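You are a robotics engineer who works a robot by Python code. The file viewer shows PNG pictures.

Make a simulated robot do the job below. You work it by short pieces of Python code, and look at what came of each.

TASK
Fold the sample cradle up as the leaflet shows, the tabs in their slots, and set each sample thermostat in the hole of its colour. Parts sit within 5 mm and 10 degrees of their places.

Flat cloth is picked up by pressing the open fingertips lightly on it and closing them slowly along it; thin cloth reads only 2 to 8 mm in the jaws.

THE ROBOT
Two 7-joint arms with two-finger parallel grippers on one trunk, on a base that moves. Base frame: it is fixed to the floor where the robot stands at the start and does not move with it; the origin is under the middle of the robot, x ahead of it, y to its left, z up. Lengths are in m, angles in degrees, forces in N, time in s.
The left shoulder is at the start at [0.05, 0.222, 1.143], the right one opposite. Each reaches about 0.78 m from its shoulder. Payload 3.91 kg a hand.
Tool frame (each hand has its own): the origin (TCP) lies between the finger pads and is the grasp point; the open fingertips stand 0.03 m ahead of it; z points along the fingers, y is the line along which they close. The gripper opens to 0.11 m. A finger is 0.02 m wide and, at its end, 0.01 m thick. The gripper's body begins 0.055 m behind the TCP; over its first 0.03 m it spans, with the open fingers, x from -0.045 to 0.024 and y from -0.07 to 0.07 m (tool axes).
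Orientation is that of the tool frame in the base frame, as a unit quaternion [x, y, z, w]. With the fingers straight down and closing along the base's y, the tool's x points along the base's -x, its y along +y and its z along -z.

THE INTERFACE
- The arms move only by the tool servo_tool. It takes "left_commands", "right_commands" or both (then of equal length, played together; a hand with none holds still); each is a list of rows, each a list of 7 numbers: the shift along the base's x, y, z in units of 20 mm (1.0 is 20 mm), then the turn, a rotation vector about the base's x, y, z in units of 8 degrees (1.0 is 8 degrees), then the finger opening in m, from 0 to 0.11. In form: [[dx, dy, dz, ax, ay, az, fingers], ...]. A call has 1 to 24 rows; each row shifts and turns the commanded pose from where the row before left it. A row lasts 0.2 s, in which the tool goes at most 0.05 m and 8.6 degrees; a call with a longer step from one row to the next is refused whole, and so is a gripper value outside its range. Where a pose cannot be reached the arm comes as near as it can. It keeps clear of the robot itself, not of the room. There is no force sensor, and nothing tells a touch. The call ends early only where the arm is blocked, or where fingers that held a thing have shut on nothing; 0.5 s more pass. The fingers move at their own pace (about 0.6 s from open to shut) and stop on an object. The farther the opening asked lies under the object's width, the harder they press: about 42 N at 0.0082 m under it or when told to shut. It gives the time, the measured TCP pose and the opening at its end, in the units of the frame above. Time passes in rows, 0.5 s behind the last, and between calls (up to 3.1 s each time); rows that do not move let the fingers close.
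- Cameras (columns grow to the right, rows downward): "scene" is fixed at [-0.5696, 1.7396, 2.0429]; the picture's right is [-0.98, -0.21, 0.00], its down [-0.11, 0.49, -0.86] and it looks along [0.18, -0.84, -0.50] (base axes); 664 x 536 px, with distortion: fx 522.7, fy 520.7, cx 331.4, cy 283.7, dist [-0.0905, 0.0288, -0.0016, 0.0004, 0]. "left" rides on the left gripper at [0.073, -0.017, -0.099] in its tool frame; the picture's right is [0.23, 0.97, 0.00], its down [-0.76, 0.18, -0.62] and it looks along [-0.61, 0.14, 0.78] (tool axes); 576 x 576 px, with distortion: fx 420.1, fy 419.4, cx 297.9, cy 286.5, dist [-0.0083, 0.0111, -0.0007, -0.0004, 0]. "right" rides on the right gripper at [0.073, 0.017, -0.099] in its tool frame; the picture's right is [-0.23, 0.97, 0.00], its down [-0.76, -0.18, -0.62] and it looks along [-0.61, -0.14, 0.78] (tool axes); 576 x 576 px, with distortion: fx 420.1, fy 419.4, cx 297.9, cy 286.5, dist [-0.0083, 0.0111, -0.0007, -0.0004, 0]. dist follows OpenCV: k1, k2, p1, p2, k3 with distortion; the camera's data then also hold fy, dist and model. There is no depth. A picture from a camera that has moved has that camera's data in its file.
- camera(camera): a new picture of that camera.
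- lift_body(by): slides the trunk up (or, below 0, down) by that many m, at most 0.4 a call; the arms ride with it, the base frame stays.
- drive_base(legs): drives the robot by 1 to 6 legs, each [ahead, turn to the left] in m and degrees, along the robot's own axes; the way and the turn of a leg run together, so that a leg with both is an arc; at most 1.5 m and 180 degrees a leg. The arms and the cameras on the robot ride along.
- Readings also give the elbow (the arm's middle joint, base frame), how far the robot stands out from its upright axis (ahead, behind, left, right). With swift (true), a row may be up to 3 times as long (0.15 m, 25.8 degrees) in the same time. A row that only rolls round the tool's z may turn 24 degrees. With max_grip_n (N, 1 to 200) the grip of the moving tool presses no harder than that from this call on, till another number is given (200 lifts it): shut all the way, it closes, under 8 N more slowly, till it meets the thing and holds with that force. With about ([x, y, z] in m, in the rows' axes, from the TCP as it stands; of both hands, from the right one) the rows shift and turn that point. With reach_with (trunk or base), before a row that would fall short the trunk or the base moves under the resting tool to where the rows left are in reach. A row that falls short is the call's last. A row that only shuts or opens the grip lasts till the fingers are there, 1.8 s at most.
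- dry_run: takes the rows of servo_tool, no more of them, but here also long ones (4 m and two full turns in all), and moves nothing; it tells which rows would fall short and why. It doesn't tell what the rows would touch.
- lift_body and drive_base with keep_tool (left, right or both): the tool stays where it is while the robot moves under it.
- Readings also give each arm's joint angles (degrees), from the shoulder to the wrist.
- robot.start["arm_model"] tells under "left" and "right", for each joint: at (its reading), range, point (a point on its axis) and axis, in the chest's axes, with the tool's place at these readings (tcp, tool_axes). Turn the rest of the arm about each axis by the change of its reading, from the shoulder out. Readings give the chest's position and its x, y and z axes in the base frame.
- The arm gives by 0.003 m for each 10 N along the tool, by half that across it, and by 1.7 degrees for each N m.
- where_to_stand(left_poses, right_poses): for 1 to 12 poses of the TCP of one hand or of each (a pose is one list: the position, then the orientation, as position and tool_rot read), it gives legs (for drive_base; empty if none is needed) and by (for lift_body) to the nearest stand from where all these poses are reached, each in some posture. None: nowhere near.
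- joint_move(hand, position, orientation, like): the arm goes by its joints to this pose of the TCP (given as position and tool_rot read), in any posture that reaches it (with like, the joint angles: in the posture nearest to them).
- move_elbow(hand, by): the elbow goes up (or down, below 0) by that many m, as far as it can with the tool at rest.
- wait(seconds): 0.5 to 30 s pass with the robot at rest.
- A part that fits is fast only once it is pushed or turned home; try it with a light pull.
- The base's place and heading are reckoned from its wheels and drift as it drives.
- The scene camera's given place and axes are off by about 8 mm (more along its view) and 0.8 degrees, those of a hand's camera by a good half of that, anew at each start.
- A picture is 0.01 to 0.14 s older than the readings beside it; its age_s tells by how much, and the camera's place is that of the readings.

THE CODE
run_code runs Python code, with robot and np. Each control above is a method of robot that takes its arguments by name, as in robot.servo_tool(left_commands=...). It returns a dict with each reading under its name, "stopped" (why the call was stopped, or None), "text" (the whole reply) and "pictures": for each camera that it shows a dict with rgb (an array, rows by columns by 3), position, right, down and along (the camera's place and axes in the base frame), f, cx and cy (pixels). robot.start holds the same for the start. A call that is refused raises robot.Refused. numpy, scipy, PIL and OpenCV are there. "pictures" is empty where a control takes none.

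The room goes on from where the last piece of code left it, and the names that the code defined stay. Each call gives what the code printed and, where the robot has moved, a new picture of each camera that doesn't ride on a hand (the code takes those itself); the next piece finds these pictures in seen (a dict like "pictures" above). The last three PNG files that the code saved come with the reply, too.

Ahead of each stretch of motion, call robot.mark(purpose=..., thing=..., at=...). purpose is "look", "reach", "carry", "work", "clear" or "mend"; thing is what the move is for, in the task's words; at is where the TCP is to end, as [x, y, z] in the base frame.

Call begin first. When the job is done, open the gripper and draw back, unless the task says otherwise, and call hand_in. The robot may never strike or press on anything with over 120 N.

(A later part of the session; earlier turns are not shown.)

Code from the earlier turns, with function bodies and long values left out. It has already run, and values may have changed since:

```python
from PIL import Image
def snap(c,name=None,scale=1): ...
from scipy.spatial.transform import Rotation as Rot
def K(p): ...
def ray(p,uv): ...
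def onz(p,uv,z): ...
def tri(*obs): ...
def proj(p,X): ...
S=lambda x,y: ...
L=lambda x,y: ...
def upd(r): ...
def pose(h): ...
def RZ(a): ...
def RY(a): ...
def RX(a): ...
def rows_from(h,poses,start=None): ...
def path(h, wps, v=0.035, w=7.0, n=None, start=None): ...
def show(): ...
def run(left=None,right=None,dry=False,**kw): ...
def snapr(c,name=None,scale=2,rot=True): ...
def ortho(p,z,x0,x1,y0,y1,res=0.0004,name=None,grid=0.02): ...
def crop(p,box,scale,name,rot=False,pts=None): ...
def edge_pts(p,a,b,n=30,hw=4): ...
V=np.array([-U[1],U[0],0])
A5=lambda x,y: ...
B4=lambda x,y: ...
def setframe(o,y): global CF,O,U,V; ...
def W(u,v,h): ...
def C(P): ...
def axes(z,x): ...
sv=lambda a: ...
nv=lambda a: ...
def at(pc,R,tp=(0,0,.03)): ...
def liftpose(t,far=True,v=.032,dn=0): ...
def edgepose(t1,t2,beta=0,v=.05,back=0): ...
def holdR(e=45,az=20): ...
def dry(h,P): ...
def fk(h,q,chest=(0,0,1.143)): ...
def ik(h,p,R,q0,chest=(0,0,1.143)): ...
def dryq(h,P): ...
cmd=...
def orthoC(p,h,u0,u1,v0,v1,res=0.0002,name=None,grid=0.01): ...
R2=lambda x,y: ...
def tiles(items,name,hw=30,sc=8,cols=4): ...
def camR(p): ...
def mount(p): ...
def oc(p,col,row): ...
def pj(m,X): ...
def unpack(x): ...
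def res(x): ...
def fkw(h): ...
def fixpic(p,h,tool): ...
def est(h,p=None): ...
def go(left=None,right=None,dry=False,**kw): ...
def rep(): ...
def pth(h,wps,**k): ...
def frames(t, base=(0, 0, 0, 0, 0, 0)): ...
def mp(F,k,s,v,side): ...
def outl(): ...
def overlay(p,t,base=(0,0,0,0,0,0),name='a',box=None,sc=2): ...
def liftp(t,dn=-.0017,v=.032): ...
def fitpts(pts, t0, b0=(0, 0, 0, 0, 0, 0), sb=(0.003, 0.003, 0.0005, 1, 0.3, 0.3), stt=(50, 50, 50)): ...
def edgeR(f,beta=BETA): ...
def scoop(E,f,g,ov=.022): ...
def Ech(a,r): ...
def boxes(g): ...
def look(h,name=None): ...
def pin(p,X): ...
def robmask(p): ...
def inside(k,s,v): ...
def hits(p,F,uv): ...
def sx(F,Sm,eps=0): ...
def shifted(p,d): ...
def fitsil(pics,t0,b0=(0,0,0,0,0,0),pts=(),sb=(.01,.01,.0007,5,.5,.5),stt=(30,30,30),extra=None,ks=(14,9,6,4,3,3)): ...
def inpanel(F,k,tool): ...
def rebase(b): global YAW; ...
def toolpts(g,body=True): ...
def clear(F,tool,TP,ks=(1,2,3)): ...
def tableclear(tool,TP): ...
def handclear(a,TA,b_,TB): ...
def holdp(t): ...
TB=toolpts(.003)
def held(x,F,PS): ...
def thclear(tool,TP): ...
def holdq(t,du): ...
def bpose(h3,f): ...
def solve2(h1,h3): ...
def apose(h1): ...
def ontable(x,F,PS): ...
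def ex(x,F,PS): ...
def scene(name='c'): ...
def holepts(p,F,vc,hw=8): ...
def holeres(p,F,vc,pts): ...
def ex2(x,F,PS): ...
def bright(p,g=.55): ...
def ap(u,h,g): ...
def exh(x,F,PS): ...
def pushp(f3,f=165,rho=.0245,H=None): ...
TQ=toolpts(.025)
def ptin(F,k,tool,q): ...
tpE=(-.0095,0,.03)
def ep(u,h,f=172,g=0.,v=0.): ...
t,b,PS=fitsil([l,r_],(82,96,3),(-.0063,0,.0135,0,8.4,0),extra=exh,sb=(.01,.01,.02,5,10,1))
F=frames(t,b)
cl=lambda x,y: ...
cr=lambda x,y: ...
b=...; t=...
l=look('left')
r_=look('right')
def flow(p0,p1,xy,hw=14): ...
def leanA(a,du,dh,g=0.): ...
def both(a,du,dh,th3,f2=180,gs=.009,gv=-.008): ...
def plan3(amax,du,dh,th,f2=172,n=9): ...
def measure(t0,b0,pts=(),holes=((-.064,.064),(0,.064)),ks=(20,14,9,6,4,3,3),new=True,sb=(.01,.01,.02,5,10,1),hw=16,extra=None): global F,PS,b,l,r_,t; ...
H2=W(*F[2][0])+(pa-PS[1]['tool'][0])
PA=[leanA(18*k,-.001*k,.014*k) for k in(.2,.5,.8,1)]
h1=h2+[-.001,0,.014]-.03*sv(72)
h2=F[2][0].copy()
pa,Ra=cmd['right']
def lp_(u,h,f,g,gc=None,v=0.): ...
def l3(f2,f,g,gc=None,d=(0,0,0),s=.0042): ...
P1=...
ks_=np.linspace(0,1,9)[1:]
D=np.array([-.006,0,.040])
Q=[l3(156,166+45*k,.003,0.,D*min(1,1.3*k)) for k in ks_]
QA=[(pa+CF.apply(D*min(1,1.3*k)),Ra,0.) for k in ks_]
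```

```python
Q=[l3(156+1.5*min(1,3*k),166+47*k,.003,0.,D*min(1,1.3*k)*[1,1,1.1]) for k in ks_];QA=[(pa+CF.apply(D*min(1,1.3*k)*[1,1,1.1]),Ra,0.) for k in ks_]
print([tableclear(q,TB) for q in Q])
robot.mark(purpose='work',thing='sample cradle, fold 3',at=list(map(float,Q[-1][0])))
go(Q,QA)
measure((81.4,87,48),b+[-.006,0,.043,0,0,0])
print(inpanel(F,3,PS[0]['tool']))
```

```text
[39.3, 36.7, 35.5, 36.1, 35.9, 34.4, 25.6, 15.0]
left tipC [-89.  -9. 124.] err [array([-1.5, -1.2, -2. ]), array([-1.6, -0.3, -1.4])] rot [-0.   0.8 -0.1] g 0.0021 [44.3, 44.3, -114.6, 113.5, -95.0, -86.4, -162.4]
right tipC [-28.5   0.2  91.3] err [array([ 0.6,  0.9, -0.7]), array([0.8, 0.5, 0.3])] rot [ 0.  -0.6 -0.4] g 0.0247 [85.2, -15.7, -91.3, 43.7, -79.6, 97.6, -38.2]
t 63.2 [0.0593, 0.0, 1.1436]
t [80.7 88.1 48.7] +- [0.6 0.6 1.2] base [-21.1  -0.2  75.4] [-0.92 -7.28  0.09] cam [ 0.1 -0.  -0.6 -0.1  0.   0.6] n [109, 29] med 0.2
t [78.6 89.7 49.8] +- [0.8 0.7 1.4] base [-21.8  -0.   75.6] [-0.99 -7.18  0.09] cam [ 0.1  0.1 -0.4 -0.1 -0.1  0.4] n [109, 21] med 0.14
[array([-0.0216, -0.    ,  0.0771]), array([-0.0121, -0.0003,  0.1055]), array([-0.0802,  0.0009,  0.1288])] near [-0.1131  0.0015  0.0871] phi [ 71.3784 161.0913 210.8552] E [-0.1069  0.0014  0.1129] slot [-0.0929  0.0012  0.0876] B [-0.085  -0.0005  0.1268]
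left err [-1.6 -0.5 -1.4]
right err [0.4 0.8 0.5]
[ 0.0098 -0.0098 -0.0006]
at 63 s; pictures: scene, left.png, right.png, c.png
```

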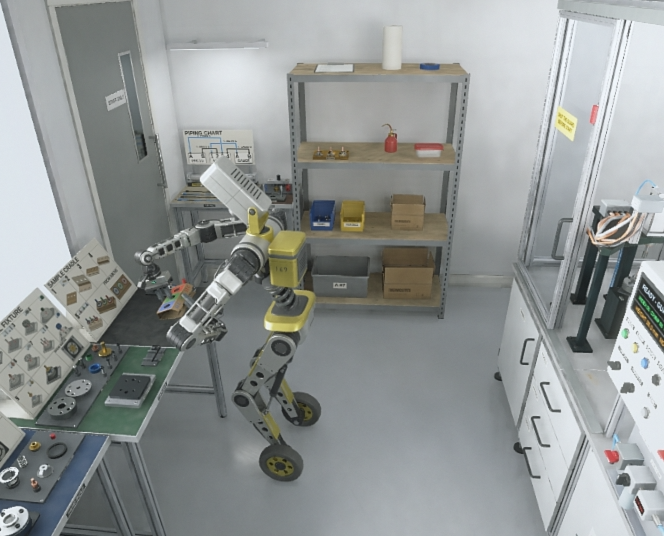

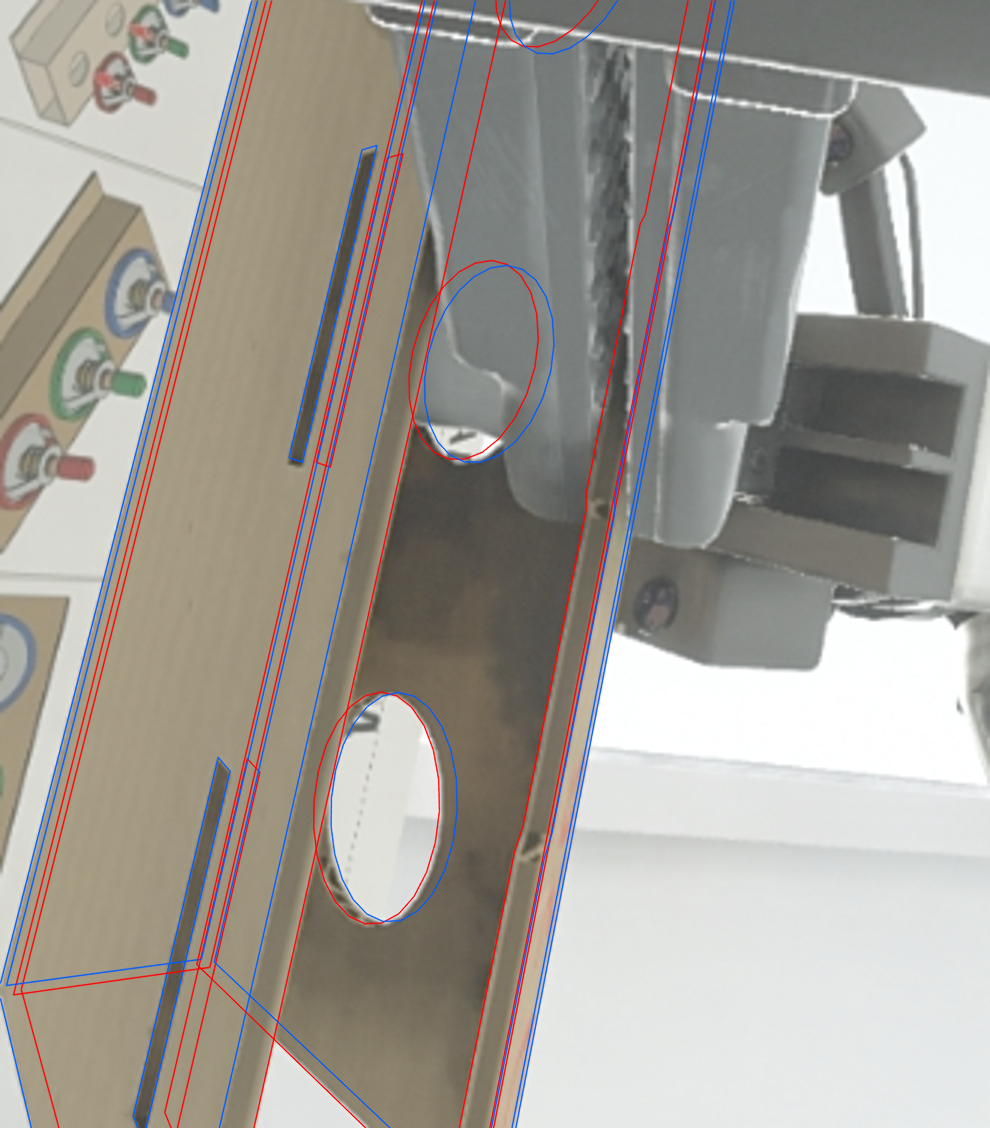

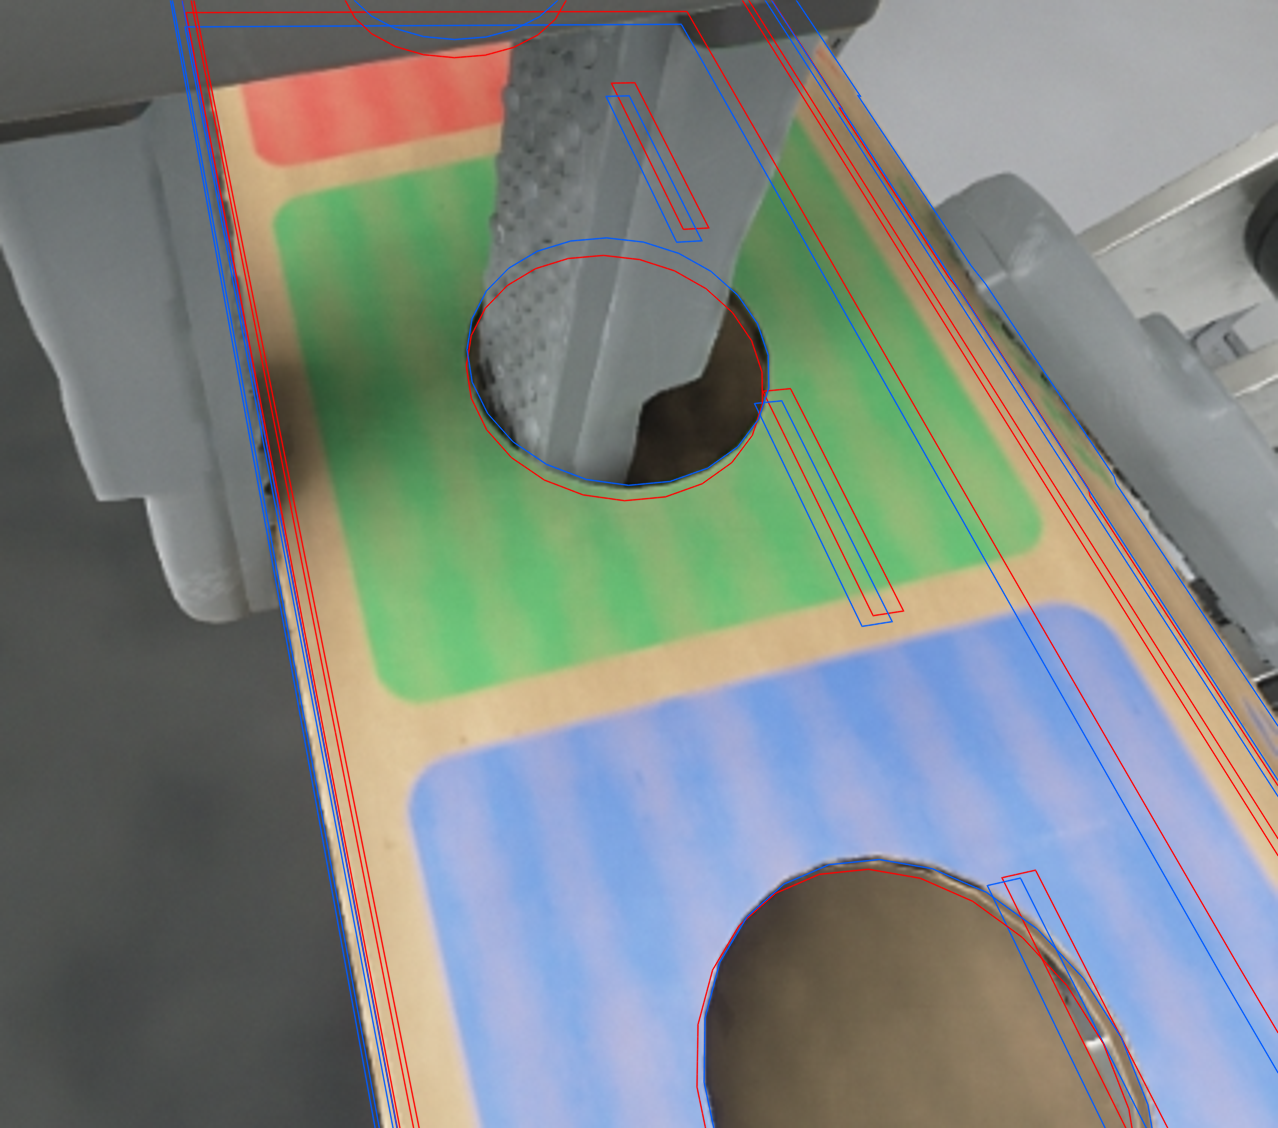

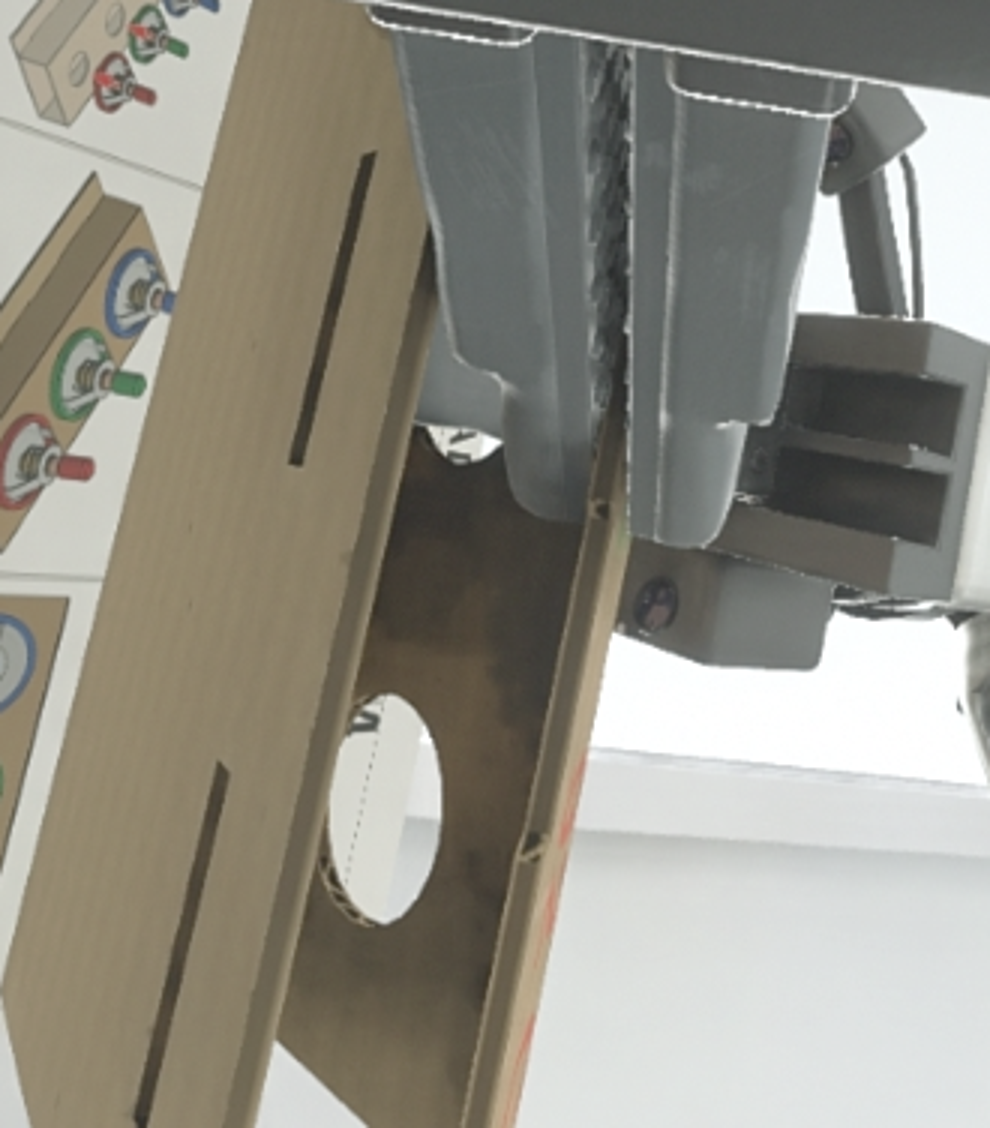

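```python
Dd=D*[1,1,1.1];pa,Ra=cmd['right'];H2=W(*F[2][0])+(pa-PS[1]['tool'][0]);hh=C(H2);print(hh)
P1=[l3(157.5,205,.003,0.,Dd),l3(157.5,197,.003,0.,Dd),l3(157.8,191,.014,None,Dd),l3(159,190,.014,None,Dd,.012),l3(159,189,.014,None,Dd,.026),l3(159,188,.014,None,Dd,.039)]
n0=len(P1);ks2=[.15,.35,.55,.75,.9,1]
PA=[(pa,Ra,0.)]*n0+[leanA(-18*k,(-.008-hh[0])*min(1,2*k),(.049-hh[2])*k) for k in ks2]
pe,Re,_=ep(-.116,.043,170,v=.002);p0,R0,_=P1[-1]
P1+=[(p0+(pe-p0)*k,Rot.from_rotvec((Re*R0.inv()).as_rotvec()*min(1,k*1.4))*R0,0. if k>.3 else .014) for k in ks2]
for q,a,k in zip(P1[n0:],PA[n0:],ks2):
    am=18*(1-k);h1=hh+[(-.008-hh[0])*min(1,2*k),0,(.049-hh[2])*k]-.03*sv(90-am)
    print([clear(frames((81.5,88,th),np.array([h1[0],0,h1[2]-.0015,0,8.5-am,0])),q,toolpts(.014),(0,3)) for th in(10,30)],tableclear(q,TB))
robot.mark(purpose='carry',thing='sample cradle',at=list(map(float,PA[-1][0])))
go(P1,PA)
measure((81.4,88,25),(-.008,0,.0175,-.5,8.5,0))
```

```text
[-0.0125 -0.001   0.105 ]
[array([20.2,  9. ]), array([20.2,  8.8])] 61.4
[array([21.2,  7.8]), array([21.2,  9.7])] 57.9
[array([22.9,  6.5]), array([22.9, 10.6])] 57.8
[array([24.5,  4.5]), array([24.5, 10.5])] 50.7
[array([26.2,  3.9]), array([26.2,  9.4])] 39.3
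[array([27.3,  3.6]), array([27.3,  8.9])] 31.6
DRY 12 left hand would fall short: row 6, 7, 8, 9, 10 (row 6: the arm would meet the robot's body; short by 0.004 m and 0.0 degrees; another posture of the arm reaches the last pose; with reach_with the robot looks for a place from which the rows are in reach)
t [75.4 87.4 58.6] +- [16.2 15.1  6.2] base [-6.2  5.4 30. ] [-3.03  7.8  -0.13] cam [-0.  0.  0. -0. -0. -0.] n [0, 4] med 0.41
t [75.1 78.  59.2] +- [16.2 14.6  3.7] base [-8.9  5.  25.4] [-4.64  6.32 -0.26] cam [ 0.   0.2 -0.  -0.  -0.2  0.1] n [2, 8] med 0.44
[array([-0.0091,  0.005 ,  0.0269]), array([-0.0046,  0.0048,  0.0565]), array([-0.0717,  0.0104,  0.0819])] near [-0.1001  0.0124  0.0152] phi [ 81.3839 159.3396 218.5679] E [-0.096   0.0123  0.0625] slot [-0.0806  0.0108  0.0204] B [-0.0851 -0.0004  0.1271]
left err [-1.7 -0.3 -1.1]
right err [0.5 0.6 0.2]
at 63 s; pictures: scene, left.png, right.png, c.png
```

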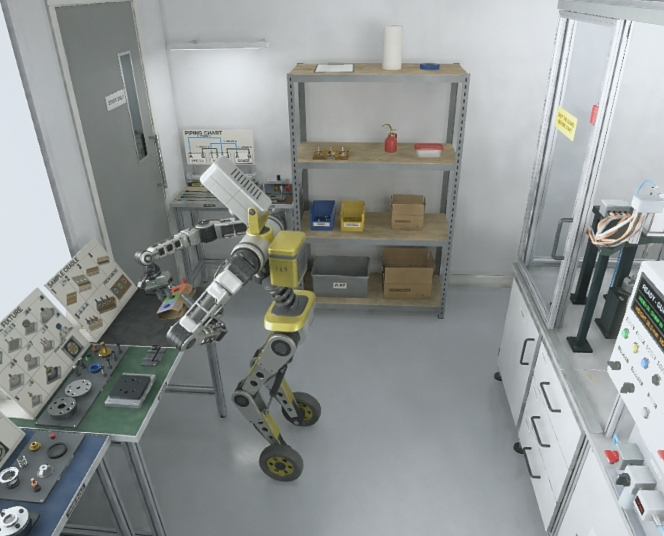

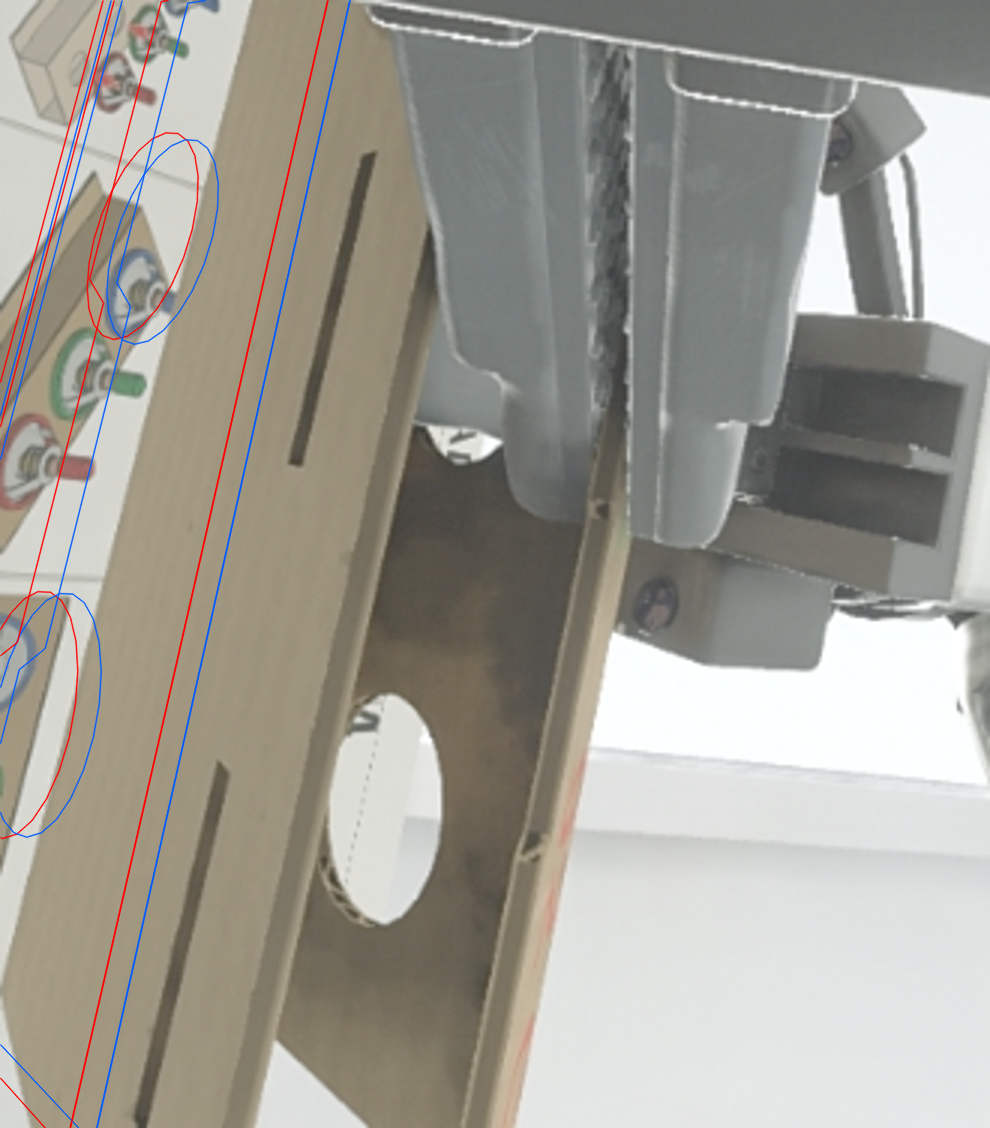

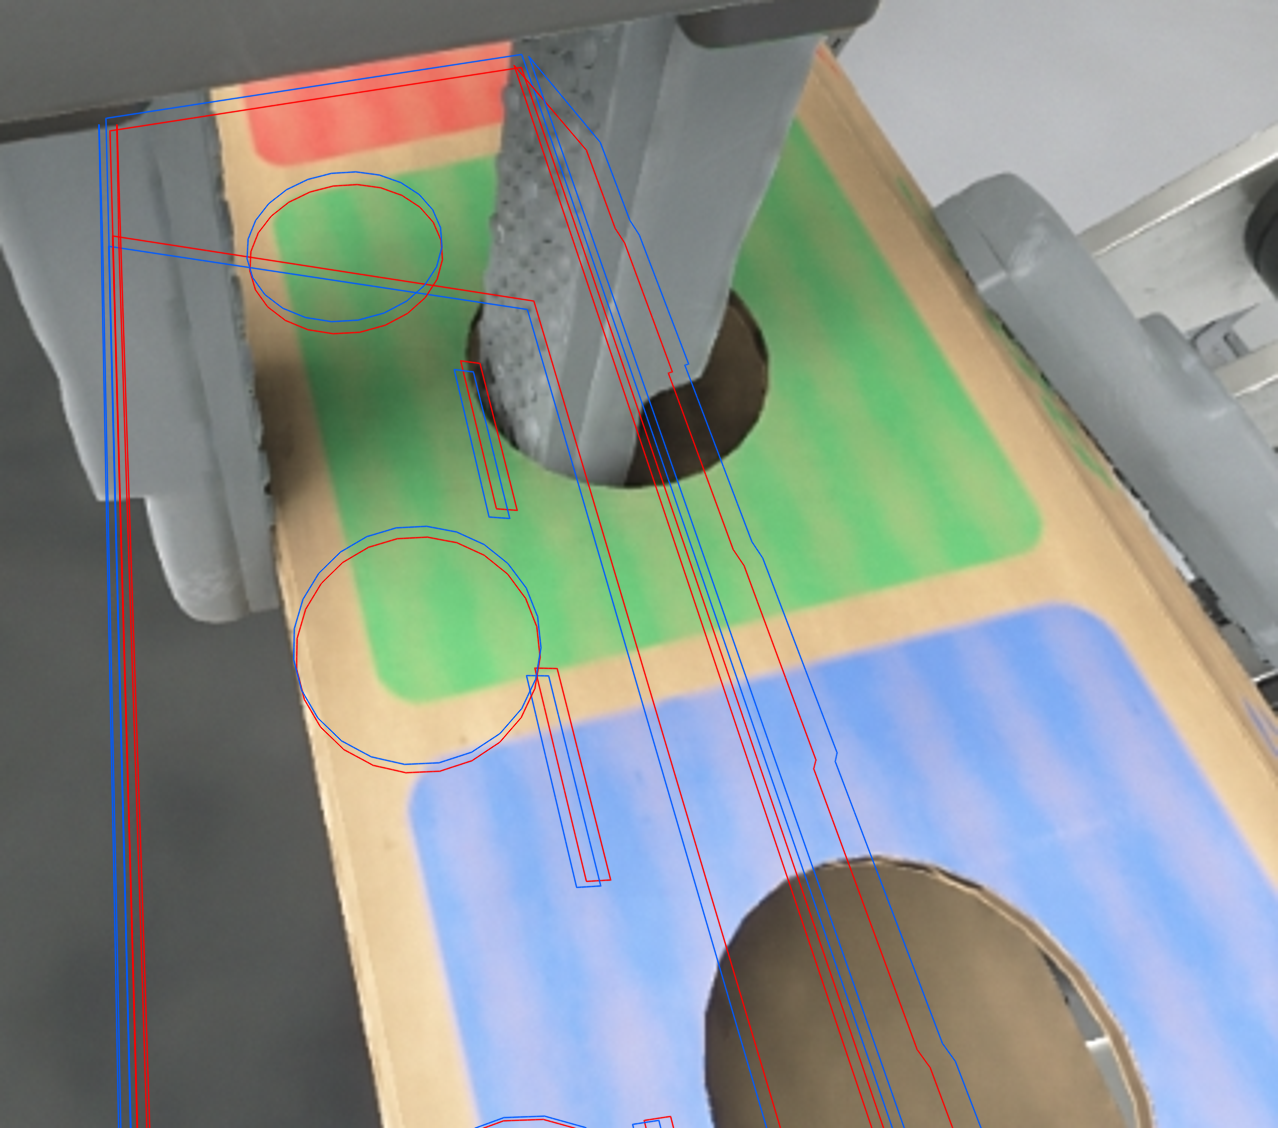

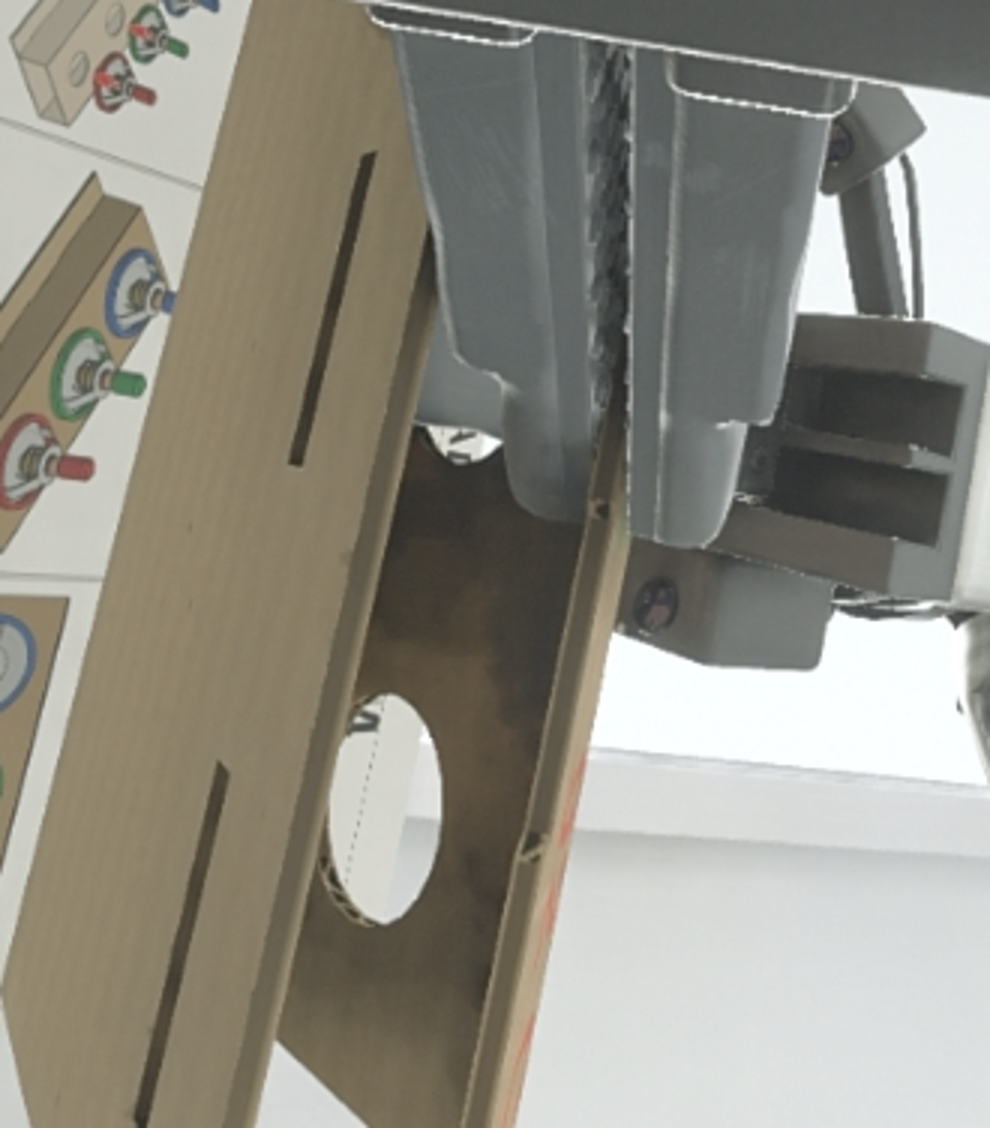

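```python
sv_=lambda q,dv:(q[0]+V*dv,q[1],q[2])
P1=[l3(157.5,205,.003,0.,Dd),l3(157.5,197,.003,0.,Dd),l3(157.8,191,.014,None,Dd),sv_(l3(159,188,.014,None,Dd,.012),.005),sv_(l3(159,184,.014,None,Dd,.026),.014),sv_(l3(160,180,.014,None,Dd,.036),.022)]
PA=[(pa,Ra,0.)]*n0+[leanA(-18*k,(-.008-hh[0])*min(1,2*k),(.049-hh[2])*k) for k in ks2]
pe,Re,_=ep(-.116,.043,170,v=.006);p0,R0,_=P1[-1]
P1+=[(p0+(pe-p0)*k,Rot.from_rotvec((Re*R0.inv()).as_rotvec()*min(1,k*1.4))*R0,0. if k>.3 else .014) for k in ks2]
for q,a,k in zip(P1[n0:],PA[n0:],ks2):
    am=18*(1-k);h1=hh+[(-.008-hh[0])*min(1,2*k),0,(.049-hh[2])*k]-.03*sv(90-am)
    print([clear(frames((81.5,88,th),np.array([h1[0],0,h1[2]-.0015,0,8.5-am,0])),q,toolpts(.014),(0,3)) for th in(10,30)],tableclear(q,TB))
if go(P1,PA): measure((81.4,88,25),(-.008,0,.0175,-.5,8.5,0))
```

```text
[array([23.7,  6.9]), array([23.7,  6.6])] 72.6
[array([24. ,  6.1]), array([24. ,  7.7])] 64.9
[array([24.9,  5.5]), array([24.9,  8.9])] 60.4
[array([25.6,  4.2]), array([25.6,  9.1])] 52.7
[array([26.6,  3.7]), array([26.6,  8.9])] 40.1
[array([27.3,  3.6]), array([27.3,  8.9])] 31.6
left tipC [-121.4   -2.5   42.8] err [array([-1.2, -0.1, -1.5]), array([-0.3, -0.5, -0.1])] rot [0.1 0.4 0.1] g 0.0 [41.1, 49.0, -116.0, 129.9, -63.3, -77.6, -159.1]
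right tipC [-20.2  -0.2  30.1] err [array([ 0.1,  0.4, -1.4]), array([-0.7,  0.5, -0.4])] rot [-0.1 -0.1 -0.2] g 0.0247 [82.5, -8.2, -99.0, 65.2, -93.7, 79.7, -24.0]
t 66.0 [0.0593, -0.0002, 1.1444]
t [81.4 86.8 22.8] +- [0.5 0.5 0.8] base [-8.4 -0.1 14.1] [ 0.13  8.77 -0.97] cam [-0.3 -0.9  0.4  0.3  0.9 -0.4] n [112, 41] med 0.46
t [82.2 86.1 23.9] +- [0.5 0.4 0.6] base [-8.6 -0.4 14. ] [-0.29  8.14 -0.43] cam [-0.2 -0.5 -0.2  0.2  0.5  0.2] n [110, 41] med 0.42
[array([-0.0089, -0.0004,  0.0155]), array([-0.009 , -0.0002,  0.0455]), array([-0.0809,  0.0003,  0.05  ])] near [-0.0997  0.0001  0.001 ] phi [ 90.3071 176.393  200.3317] E [-0.11    0.0004  0.0392] slot [-0.0803 -0.      0.0068] B [-0.117   0.0057  0.0422]
left err [-1.  -0.4 -0.6]
right err [-0.4  1.2 -0.7]
at 66 s; pictures: scene, left.png, right.png, c.png
```

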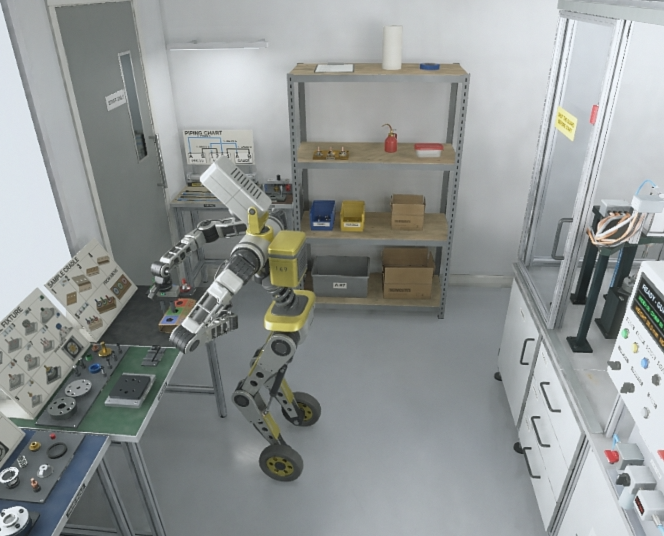

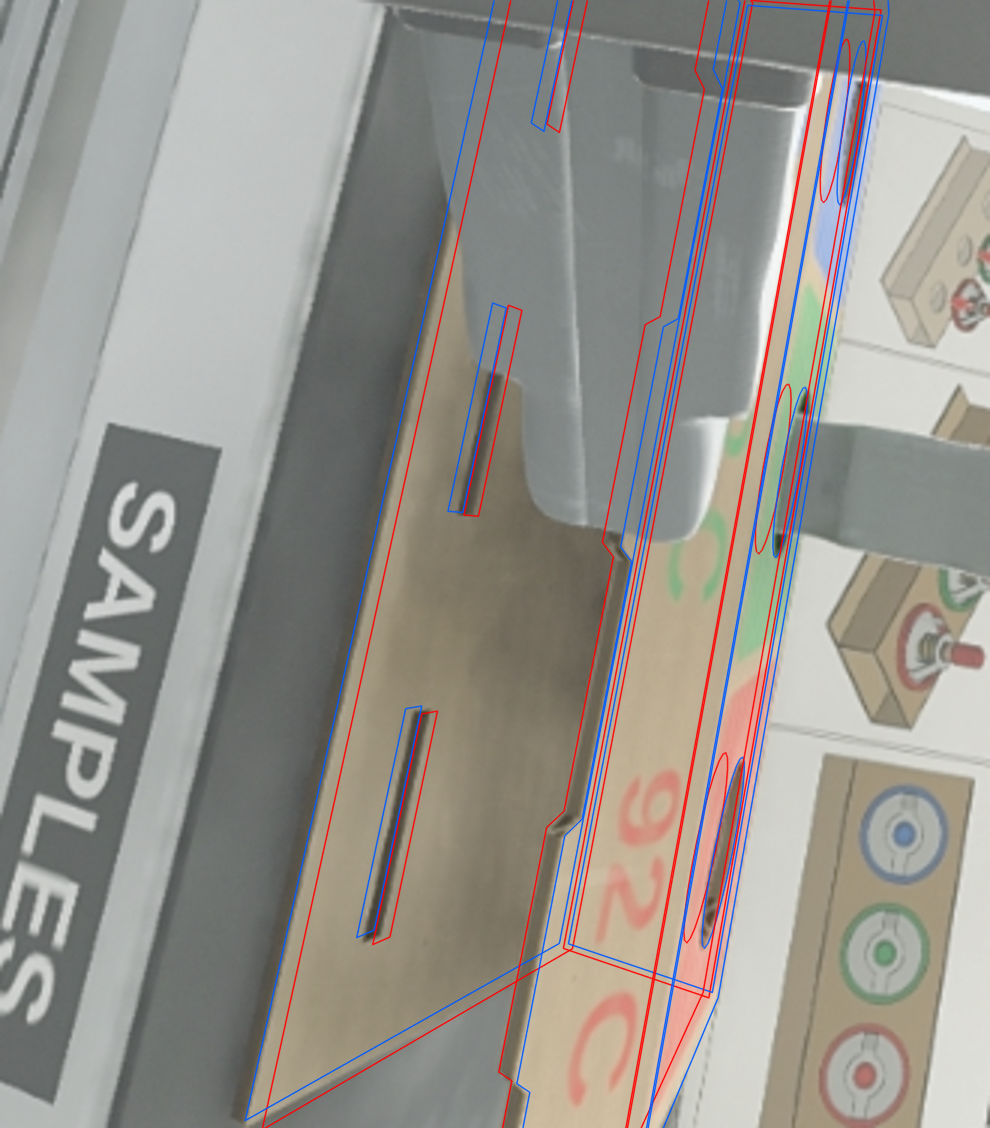

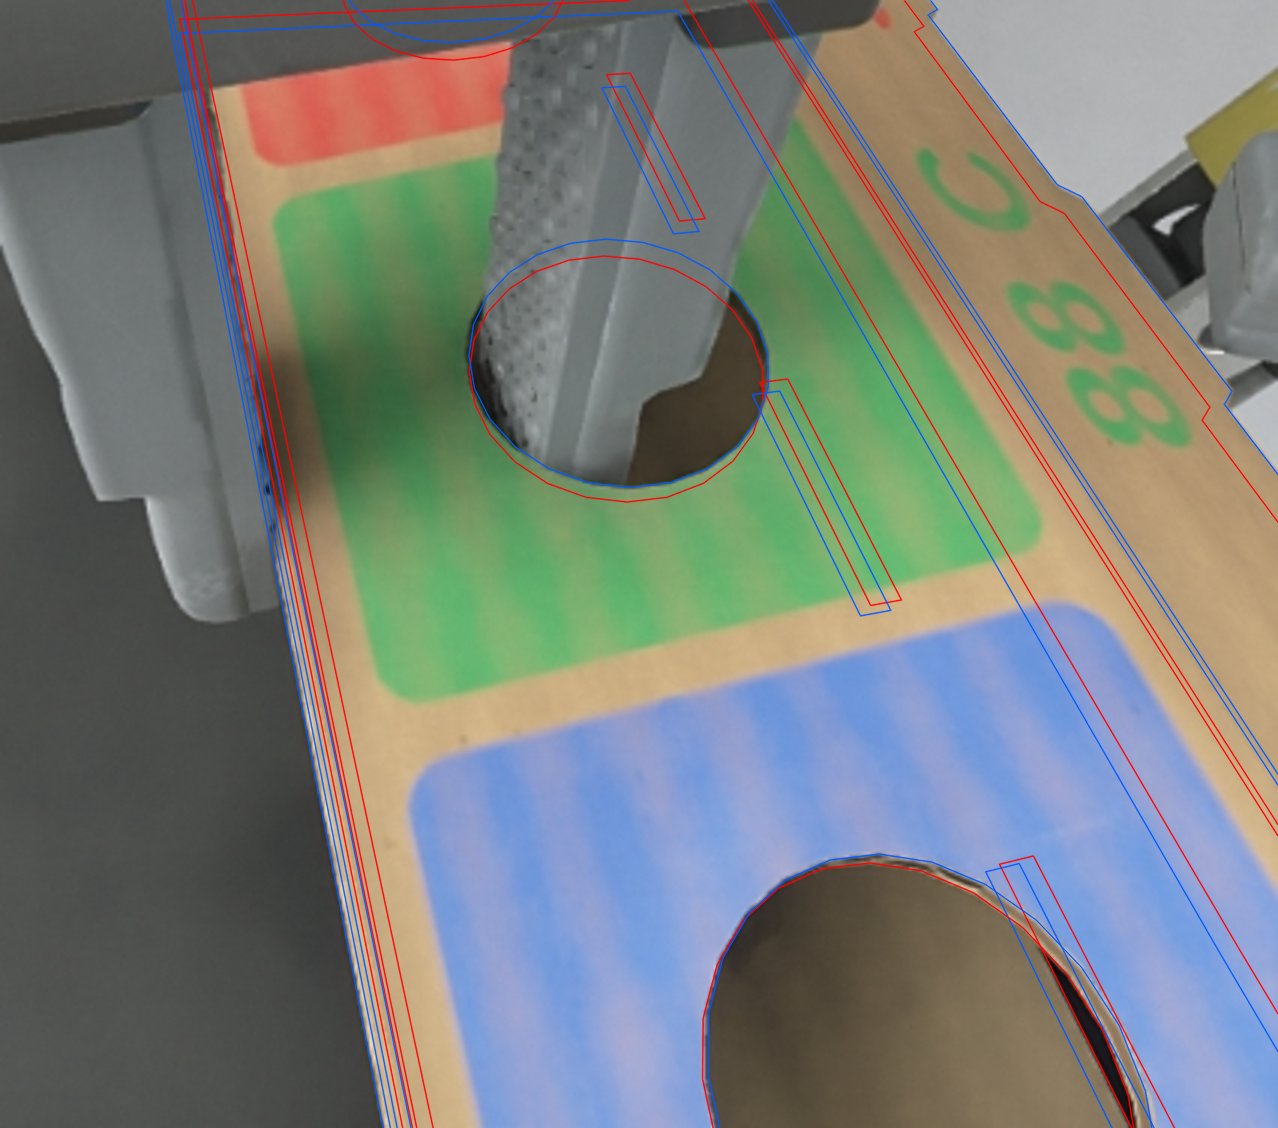

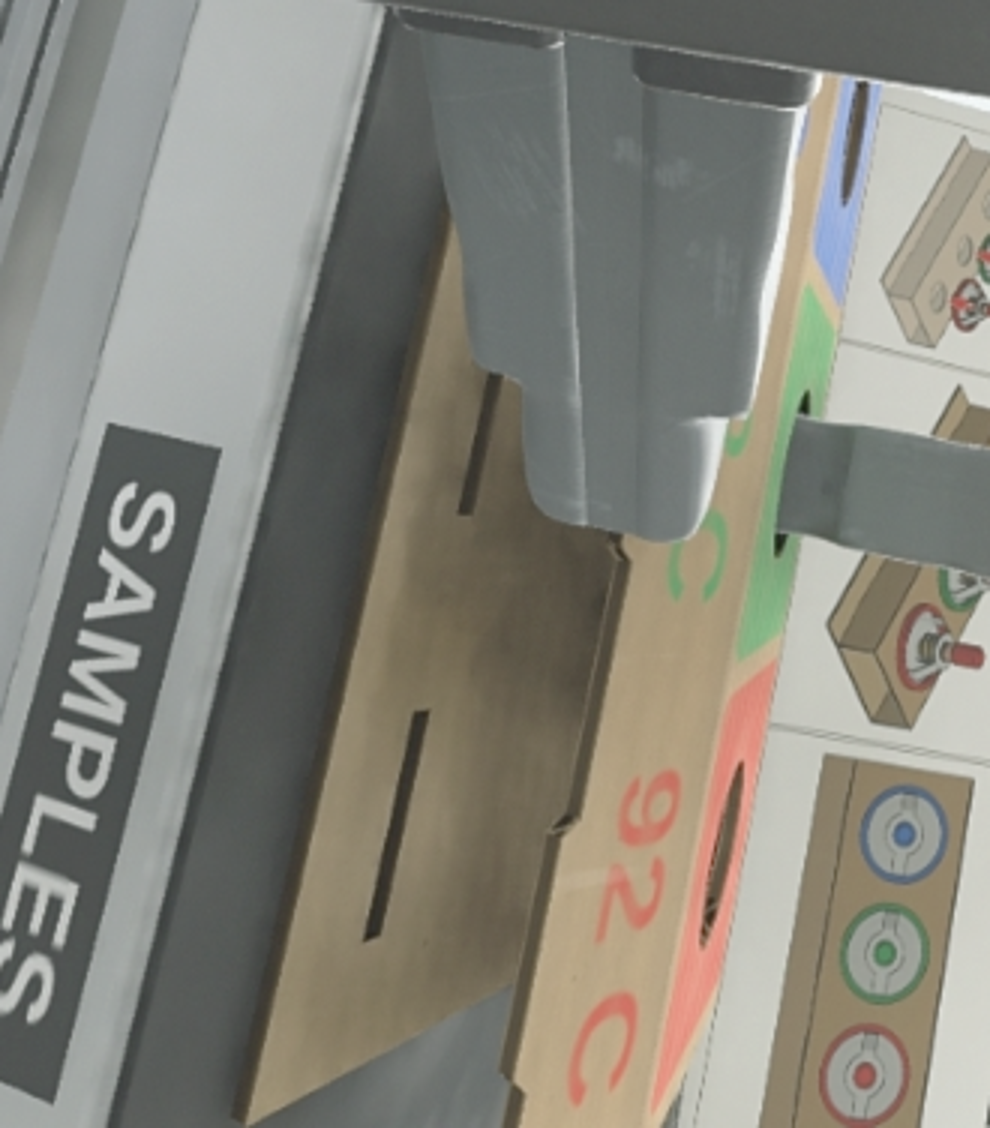

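```python
cmd['left']=(PS[0]['tool'][0],cmd['left'][1]);cmd['right']=(PS[1]['tool'][0],cmd['right'][1])
P2=[ep(u,h,170,v=v) for u,h,v in[(-.1115,.041,.003),(-.106,.0395,.002),(-.100,.037,.002),(-.095,.0345,.002),(-.091,.032,.002),(-.088,.03,.002),(-.0855,.028,.002),(-.083,.0265,.002),(-.081,.0255,.002)]]
robot.mark(purpose='work',thing='sample cradle, fold 3',at=list(map(float,P2[-1][0])))
if go(P2):
    l=look('left');r_=look('right')
```

```text
left tipC [-88.7  -6.7  24.7] err [array([-3. ,  0.1, -1.8]), array([-2.7, -0.8, -0.4])] rot [ 0.2  1.  -0.4] g 0.0 [43.4, 48.2, -113.6, 124.0, -60.2, -72.2, -154.9]
right tipC [-17.5  -1.   31.9] err [array([ 3.2, -1.7,  1.6]), array([ 1.8, -1.4,  1.6])] rot [-0.2 -0.7 -0.1] g 0.0247 [82.7, -8.2, -99.0, 65.1, -93.9, 79.7, -24.3]
t 68.0 [0.0594, -0.0002, 1.1444]
at 68 s; pictures: scene, left.png, right.png
```

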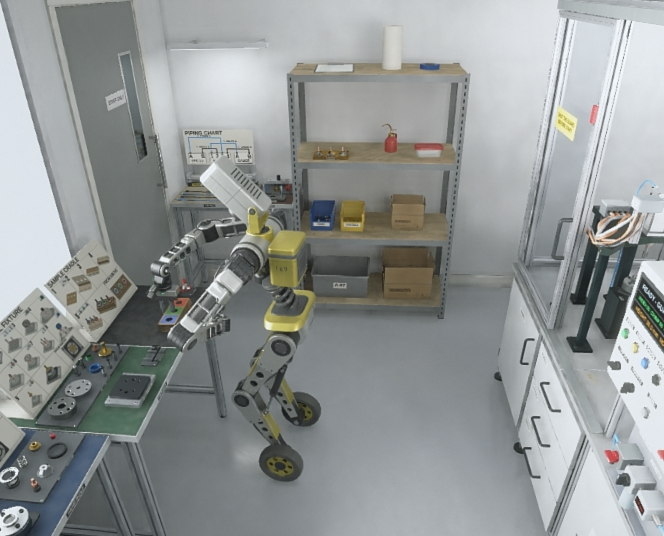

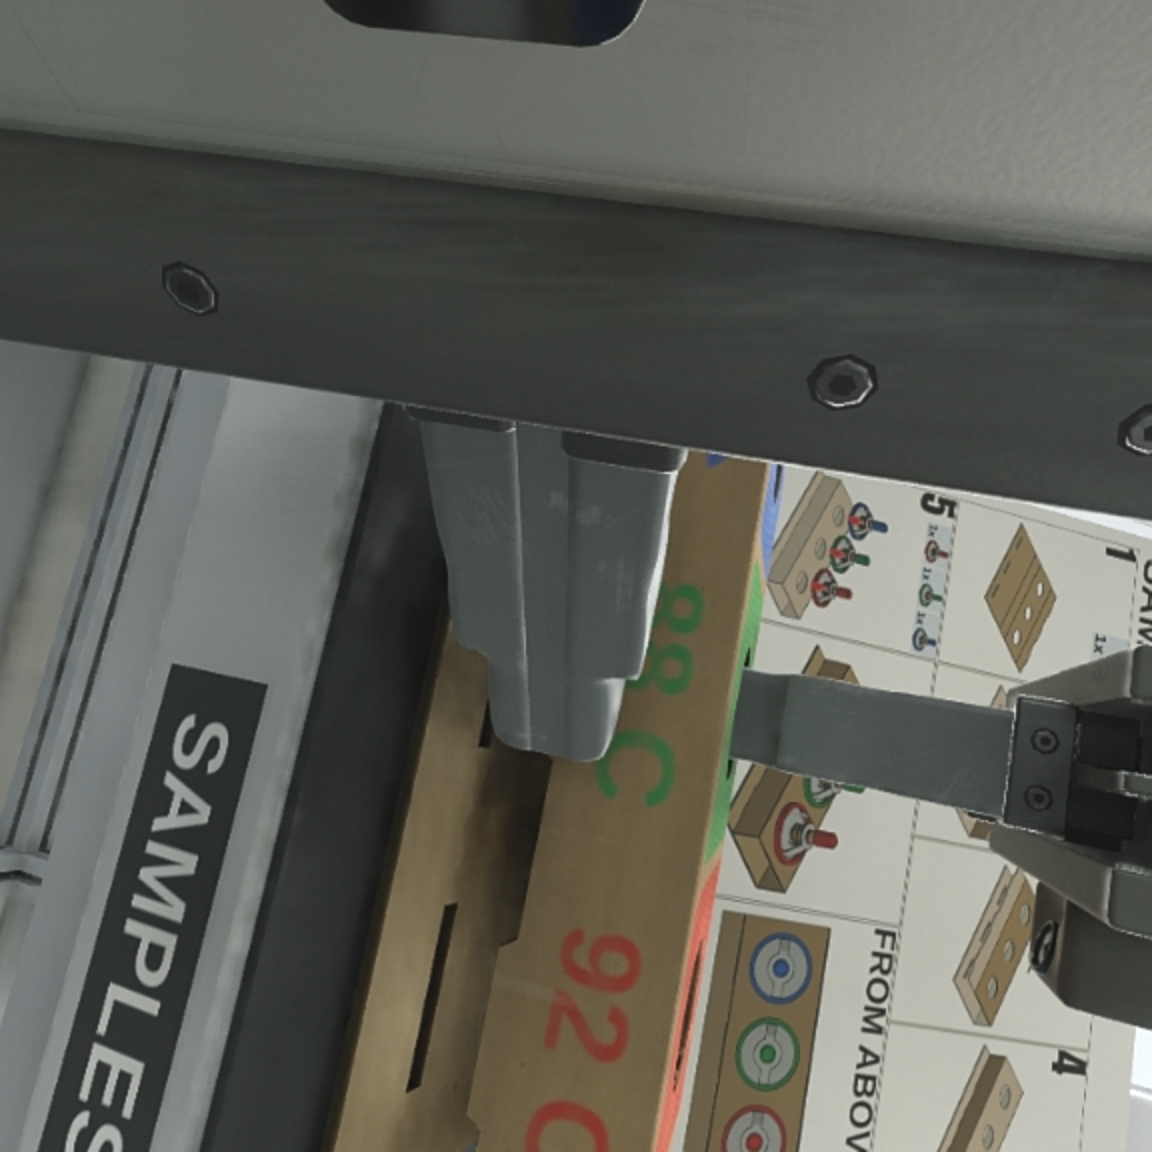

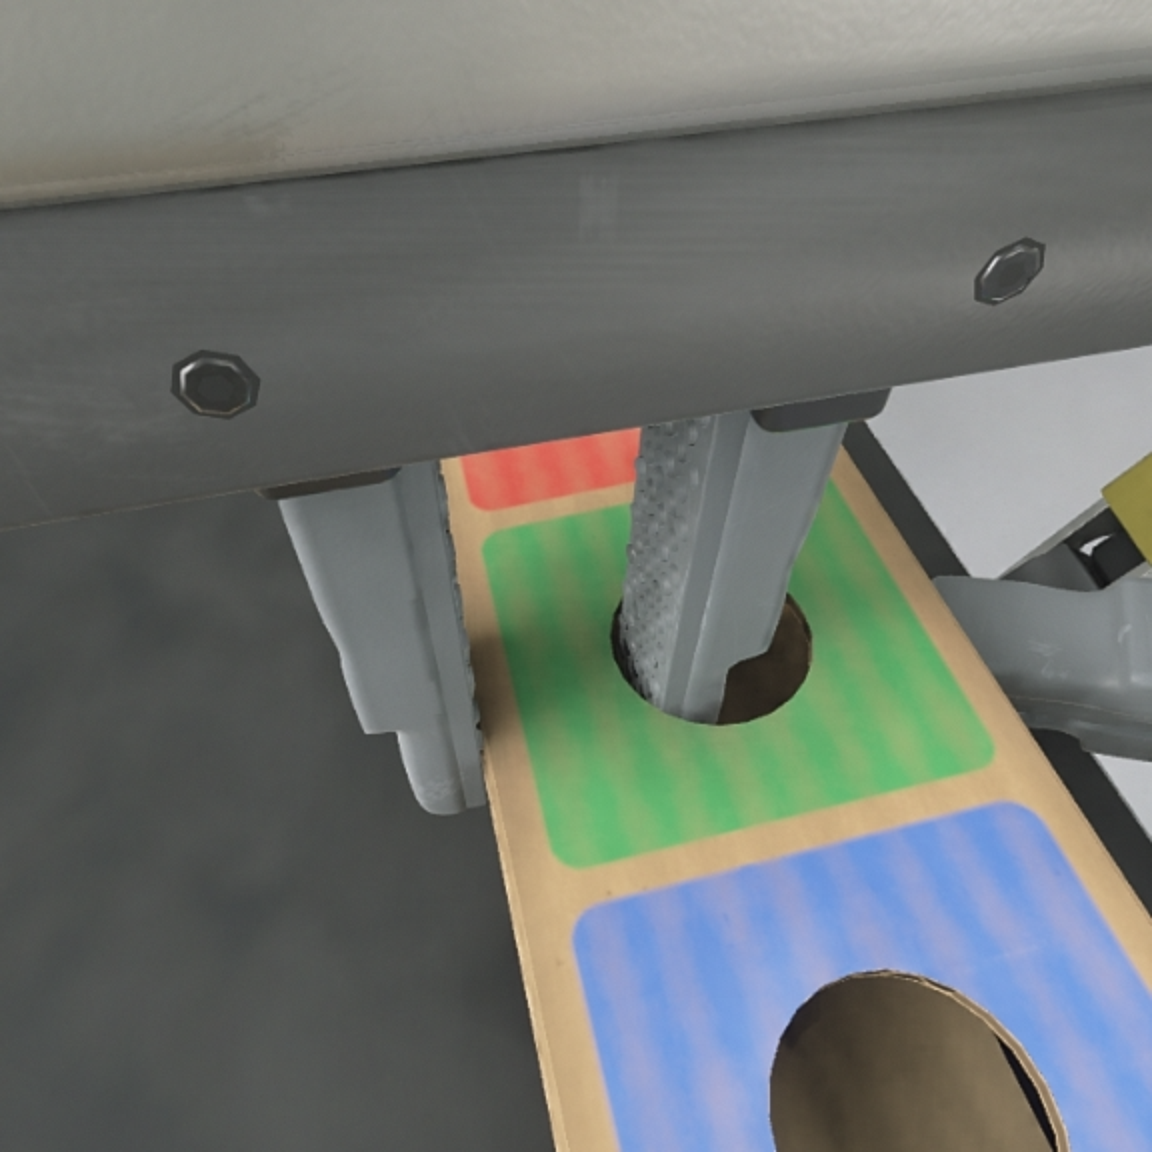

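```python
pts=[(0,(432,996),0,-.072,-.064,1),(0,(518,939),3,.0282,-.048,-1),(0,(500,946),3,.0311,-.0497,-1),(0,(466,1111),3,.0311,-.0783,-1)]
measure((81,86.5,85),(-.006,-.001,.016,-.5,9.5,0),pts,new=False,ks=(9,6,4,3))
```

```text
t [80.3 87.4 85.7] +- [0.5 0.5 1.4] base [-5.6 -1.5 16.4] [-0.17  9.84 -0.17] cam [ 0.2  0.1 -0.2 -0.2 -0.1  0.2] n [54, 46] med 0.29
t [80.2 87.3 85.5] +- [0.4 0.4 1.4] base [-5.5 -1.5 16.4] [-0.18 10.01 -0.22] cam [ 0.1  0.1 -0.3 -0.1 -0.1  0.3] n [55, 37] med 0.28
[array([-0.0057, -0.0015,  0.0179]), array([-0.0058, -0.0014,  0.0479]), array([-0.0778, -0.0011,  0.051 ])] near [-0.0961 -0.0013  0.0004] phi [ 90.2193 177.5311 263.0207] E [-0.0816 -0.0012  0.0201] slot [-0.0769 -0.0013  0.0068] B [-0.0845  0.0015  0.0239]
left err [-3.3 -0.3 -1. ]
right err [ 2.8 -1.4  1.6]
at 68 s; pictures: left.png, right.png, c.png
```

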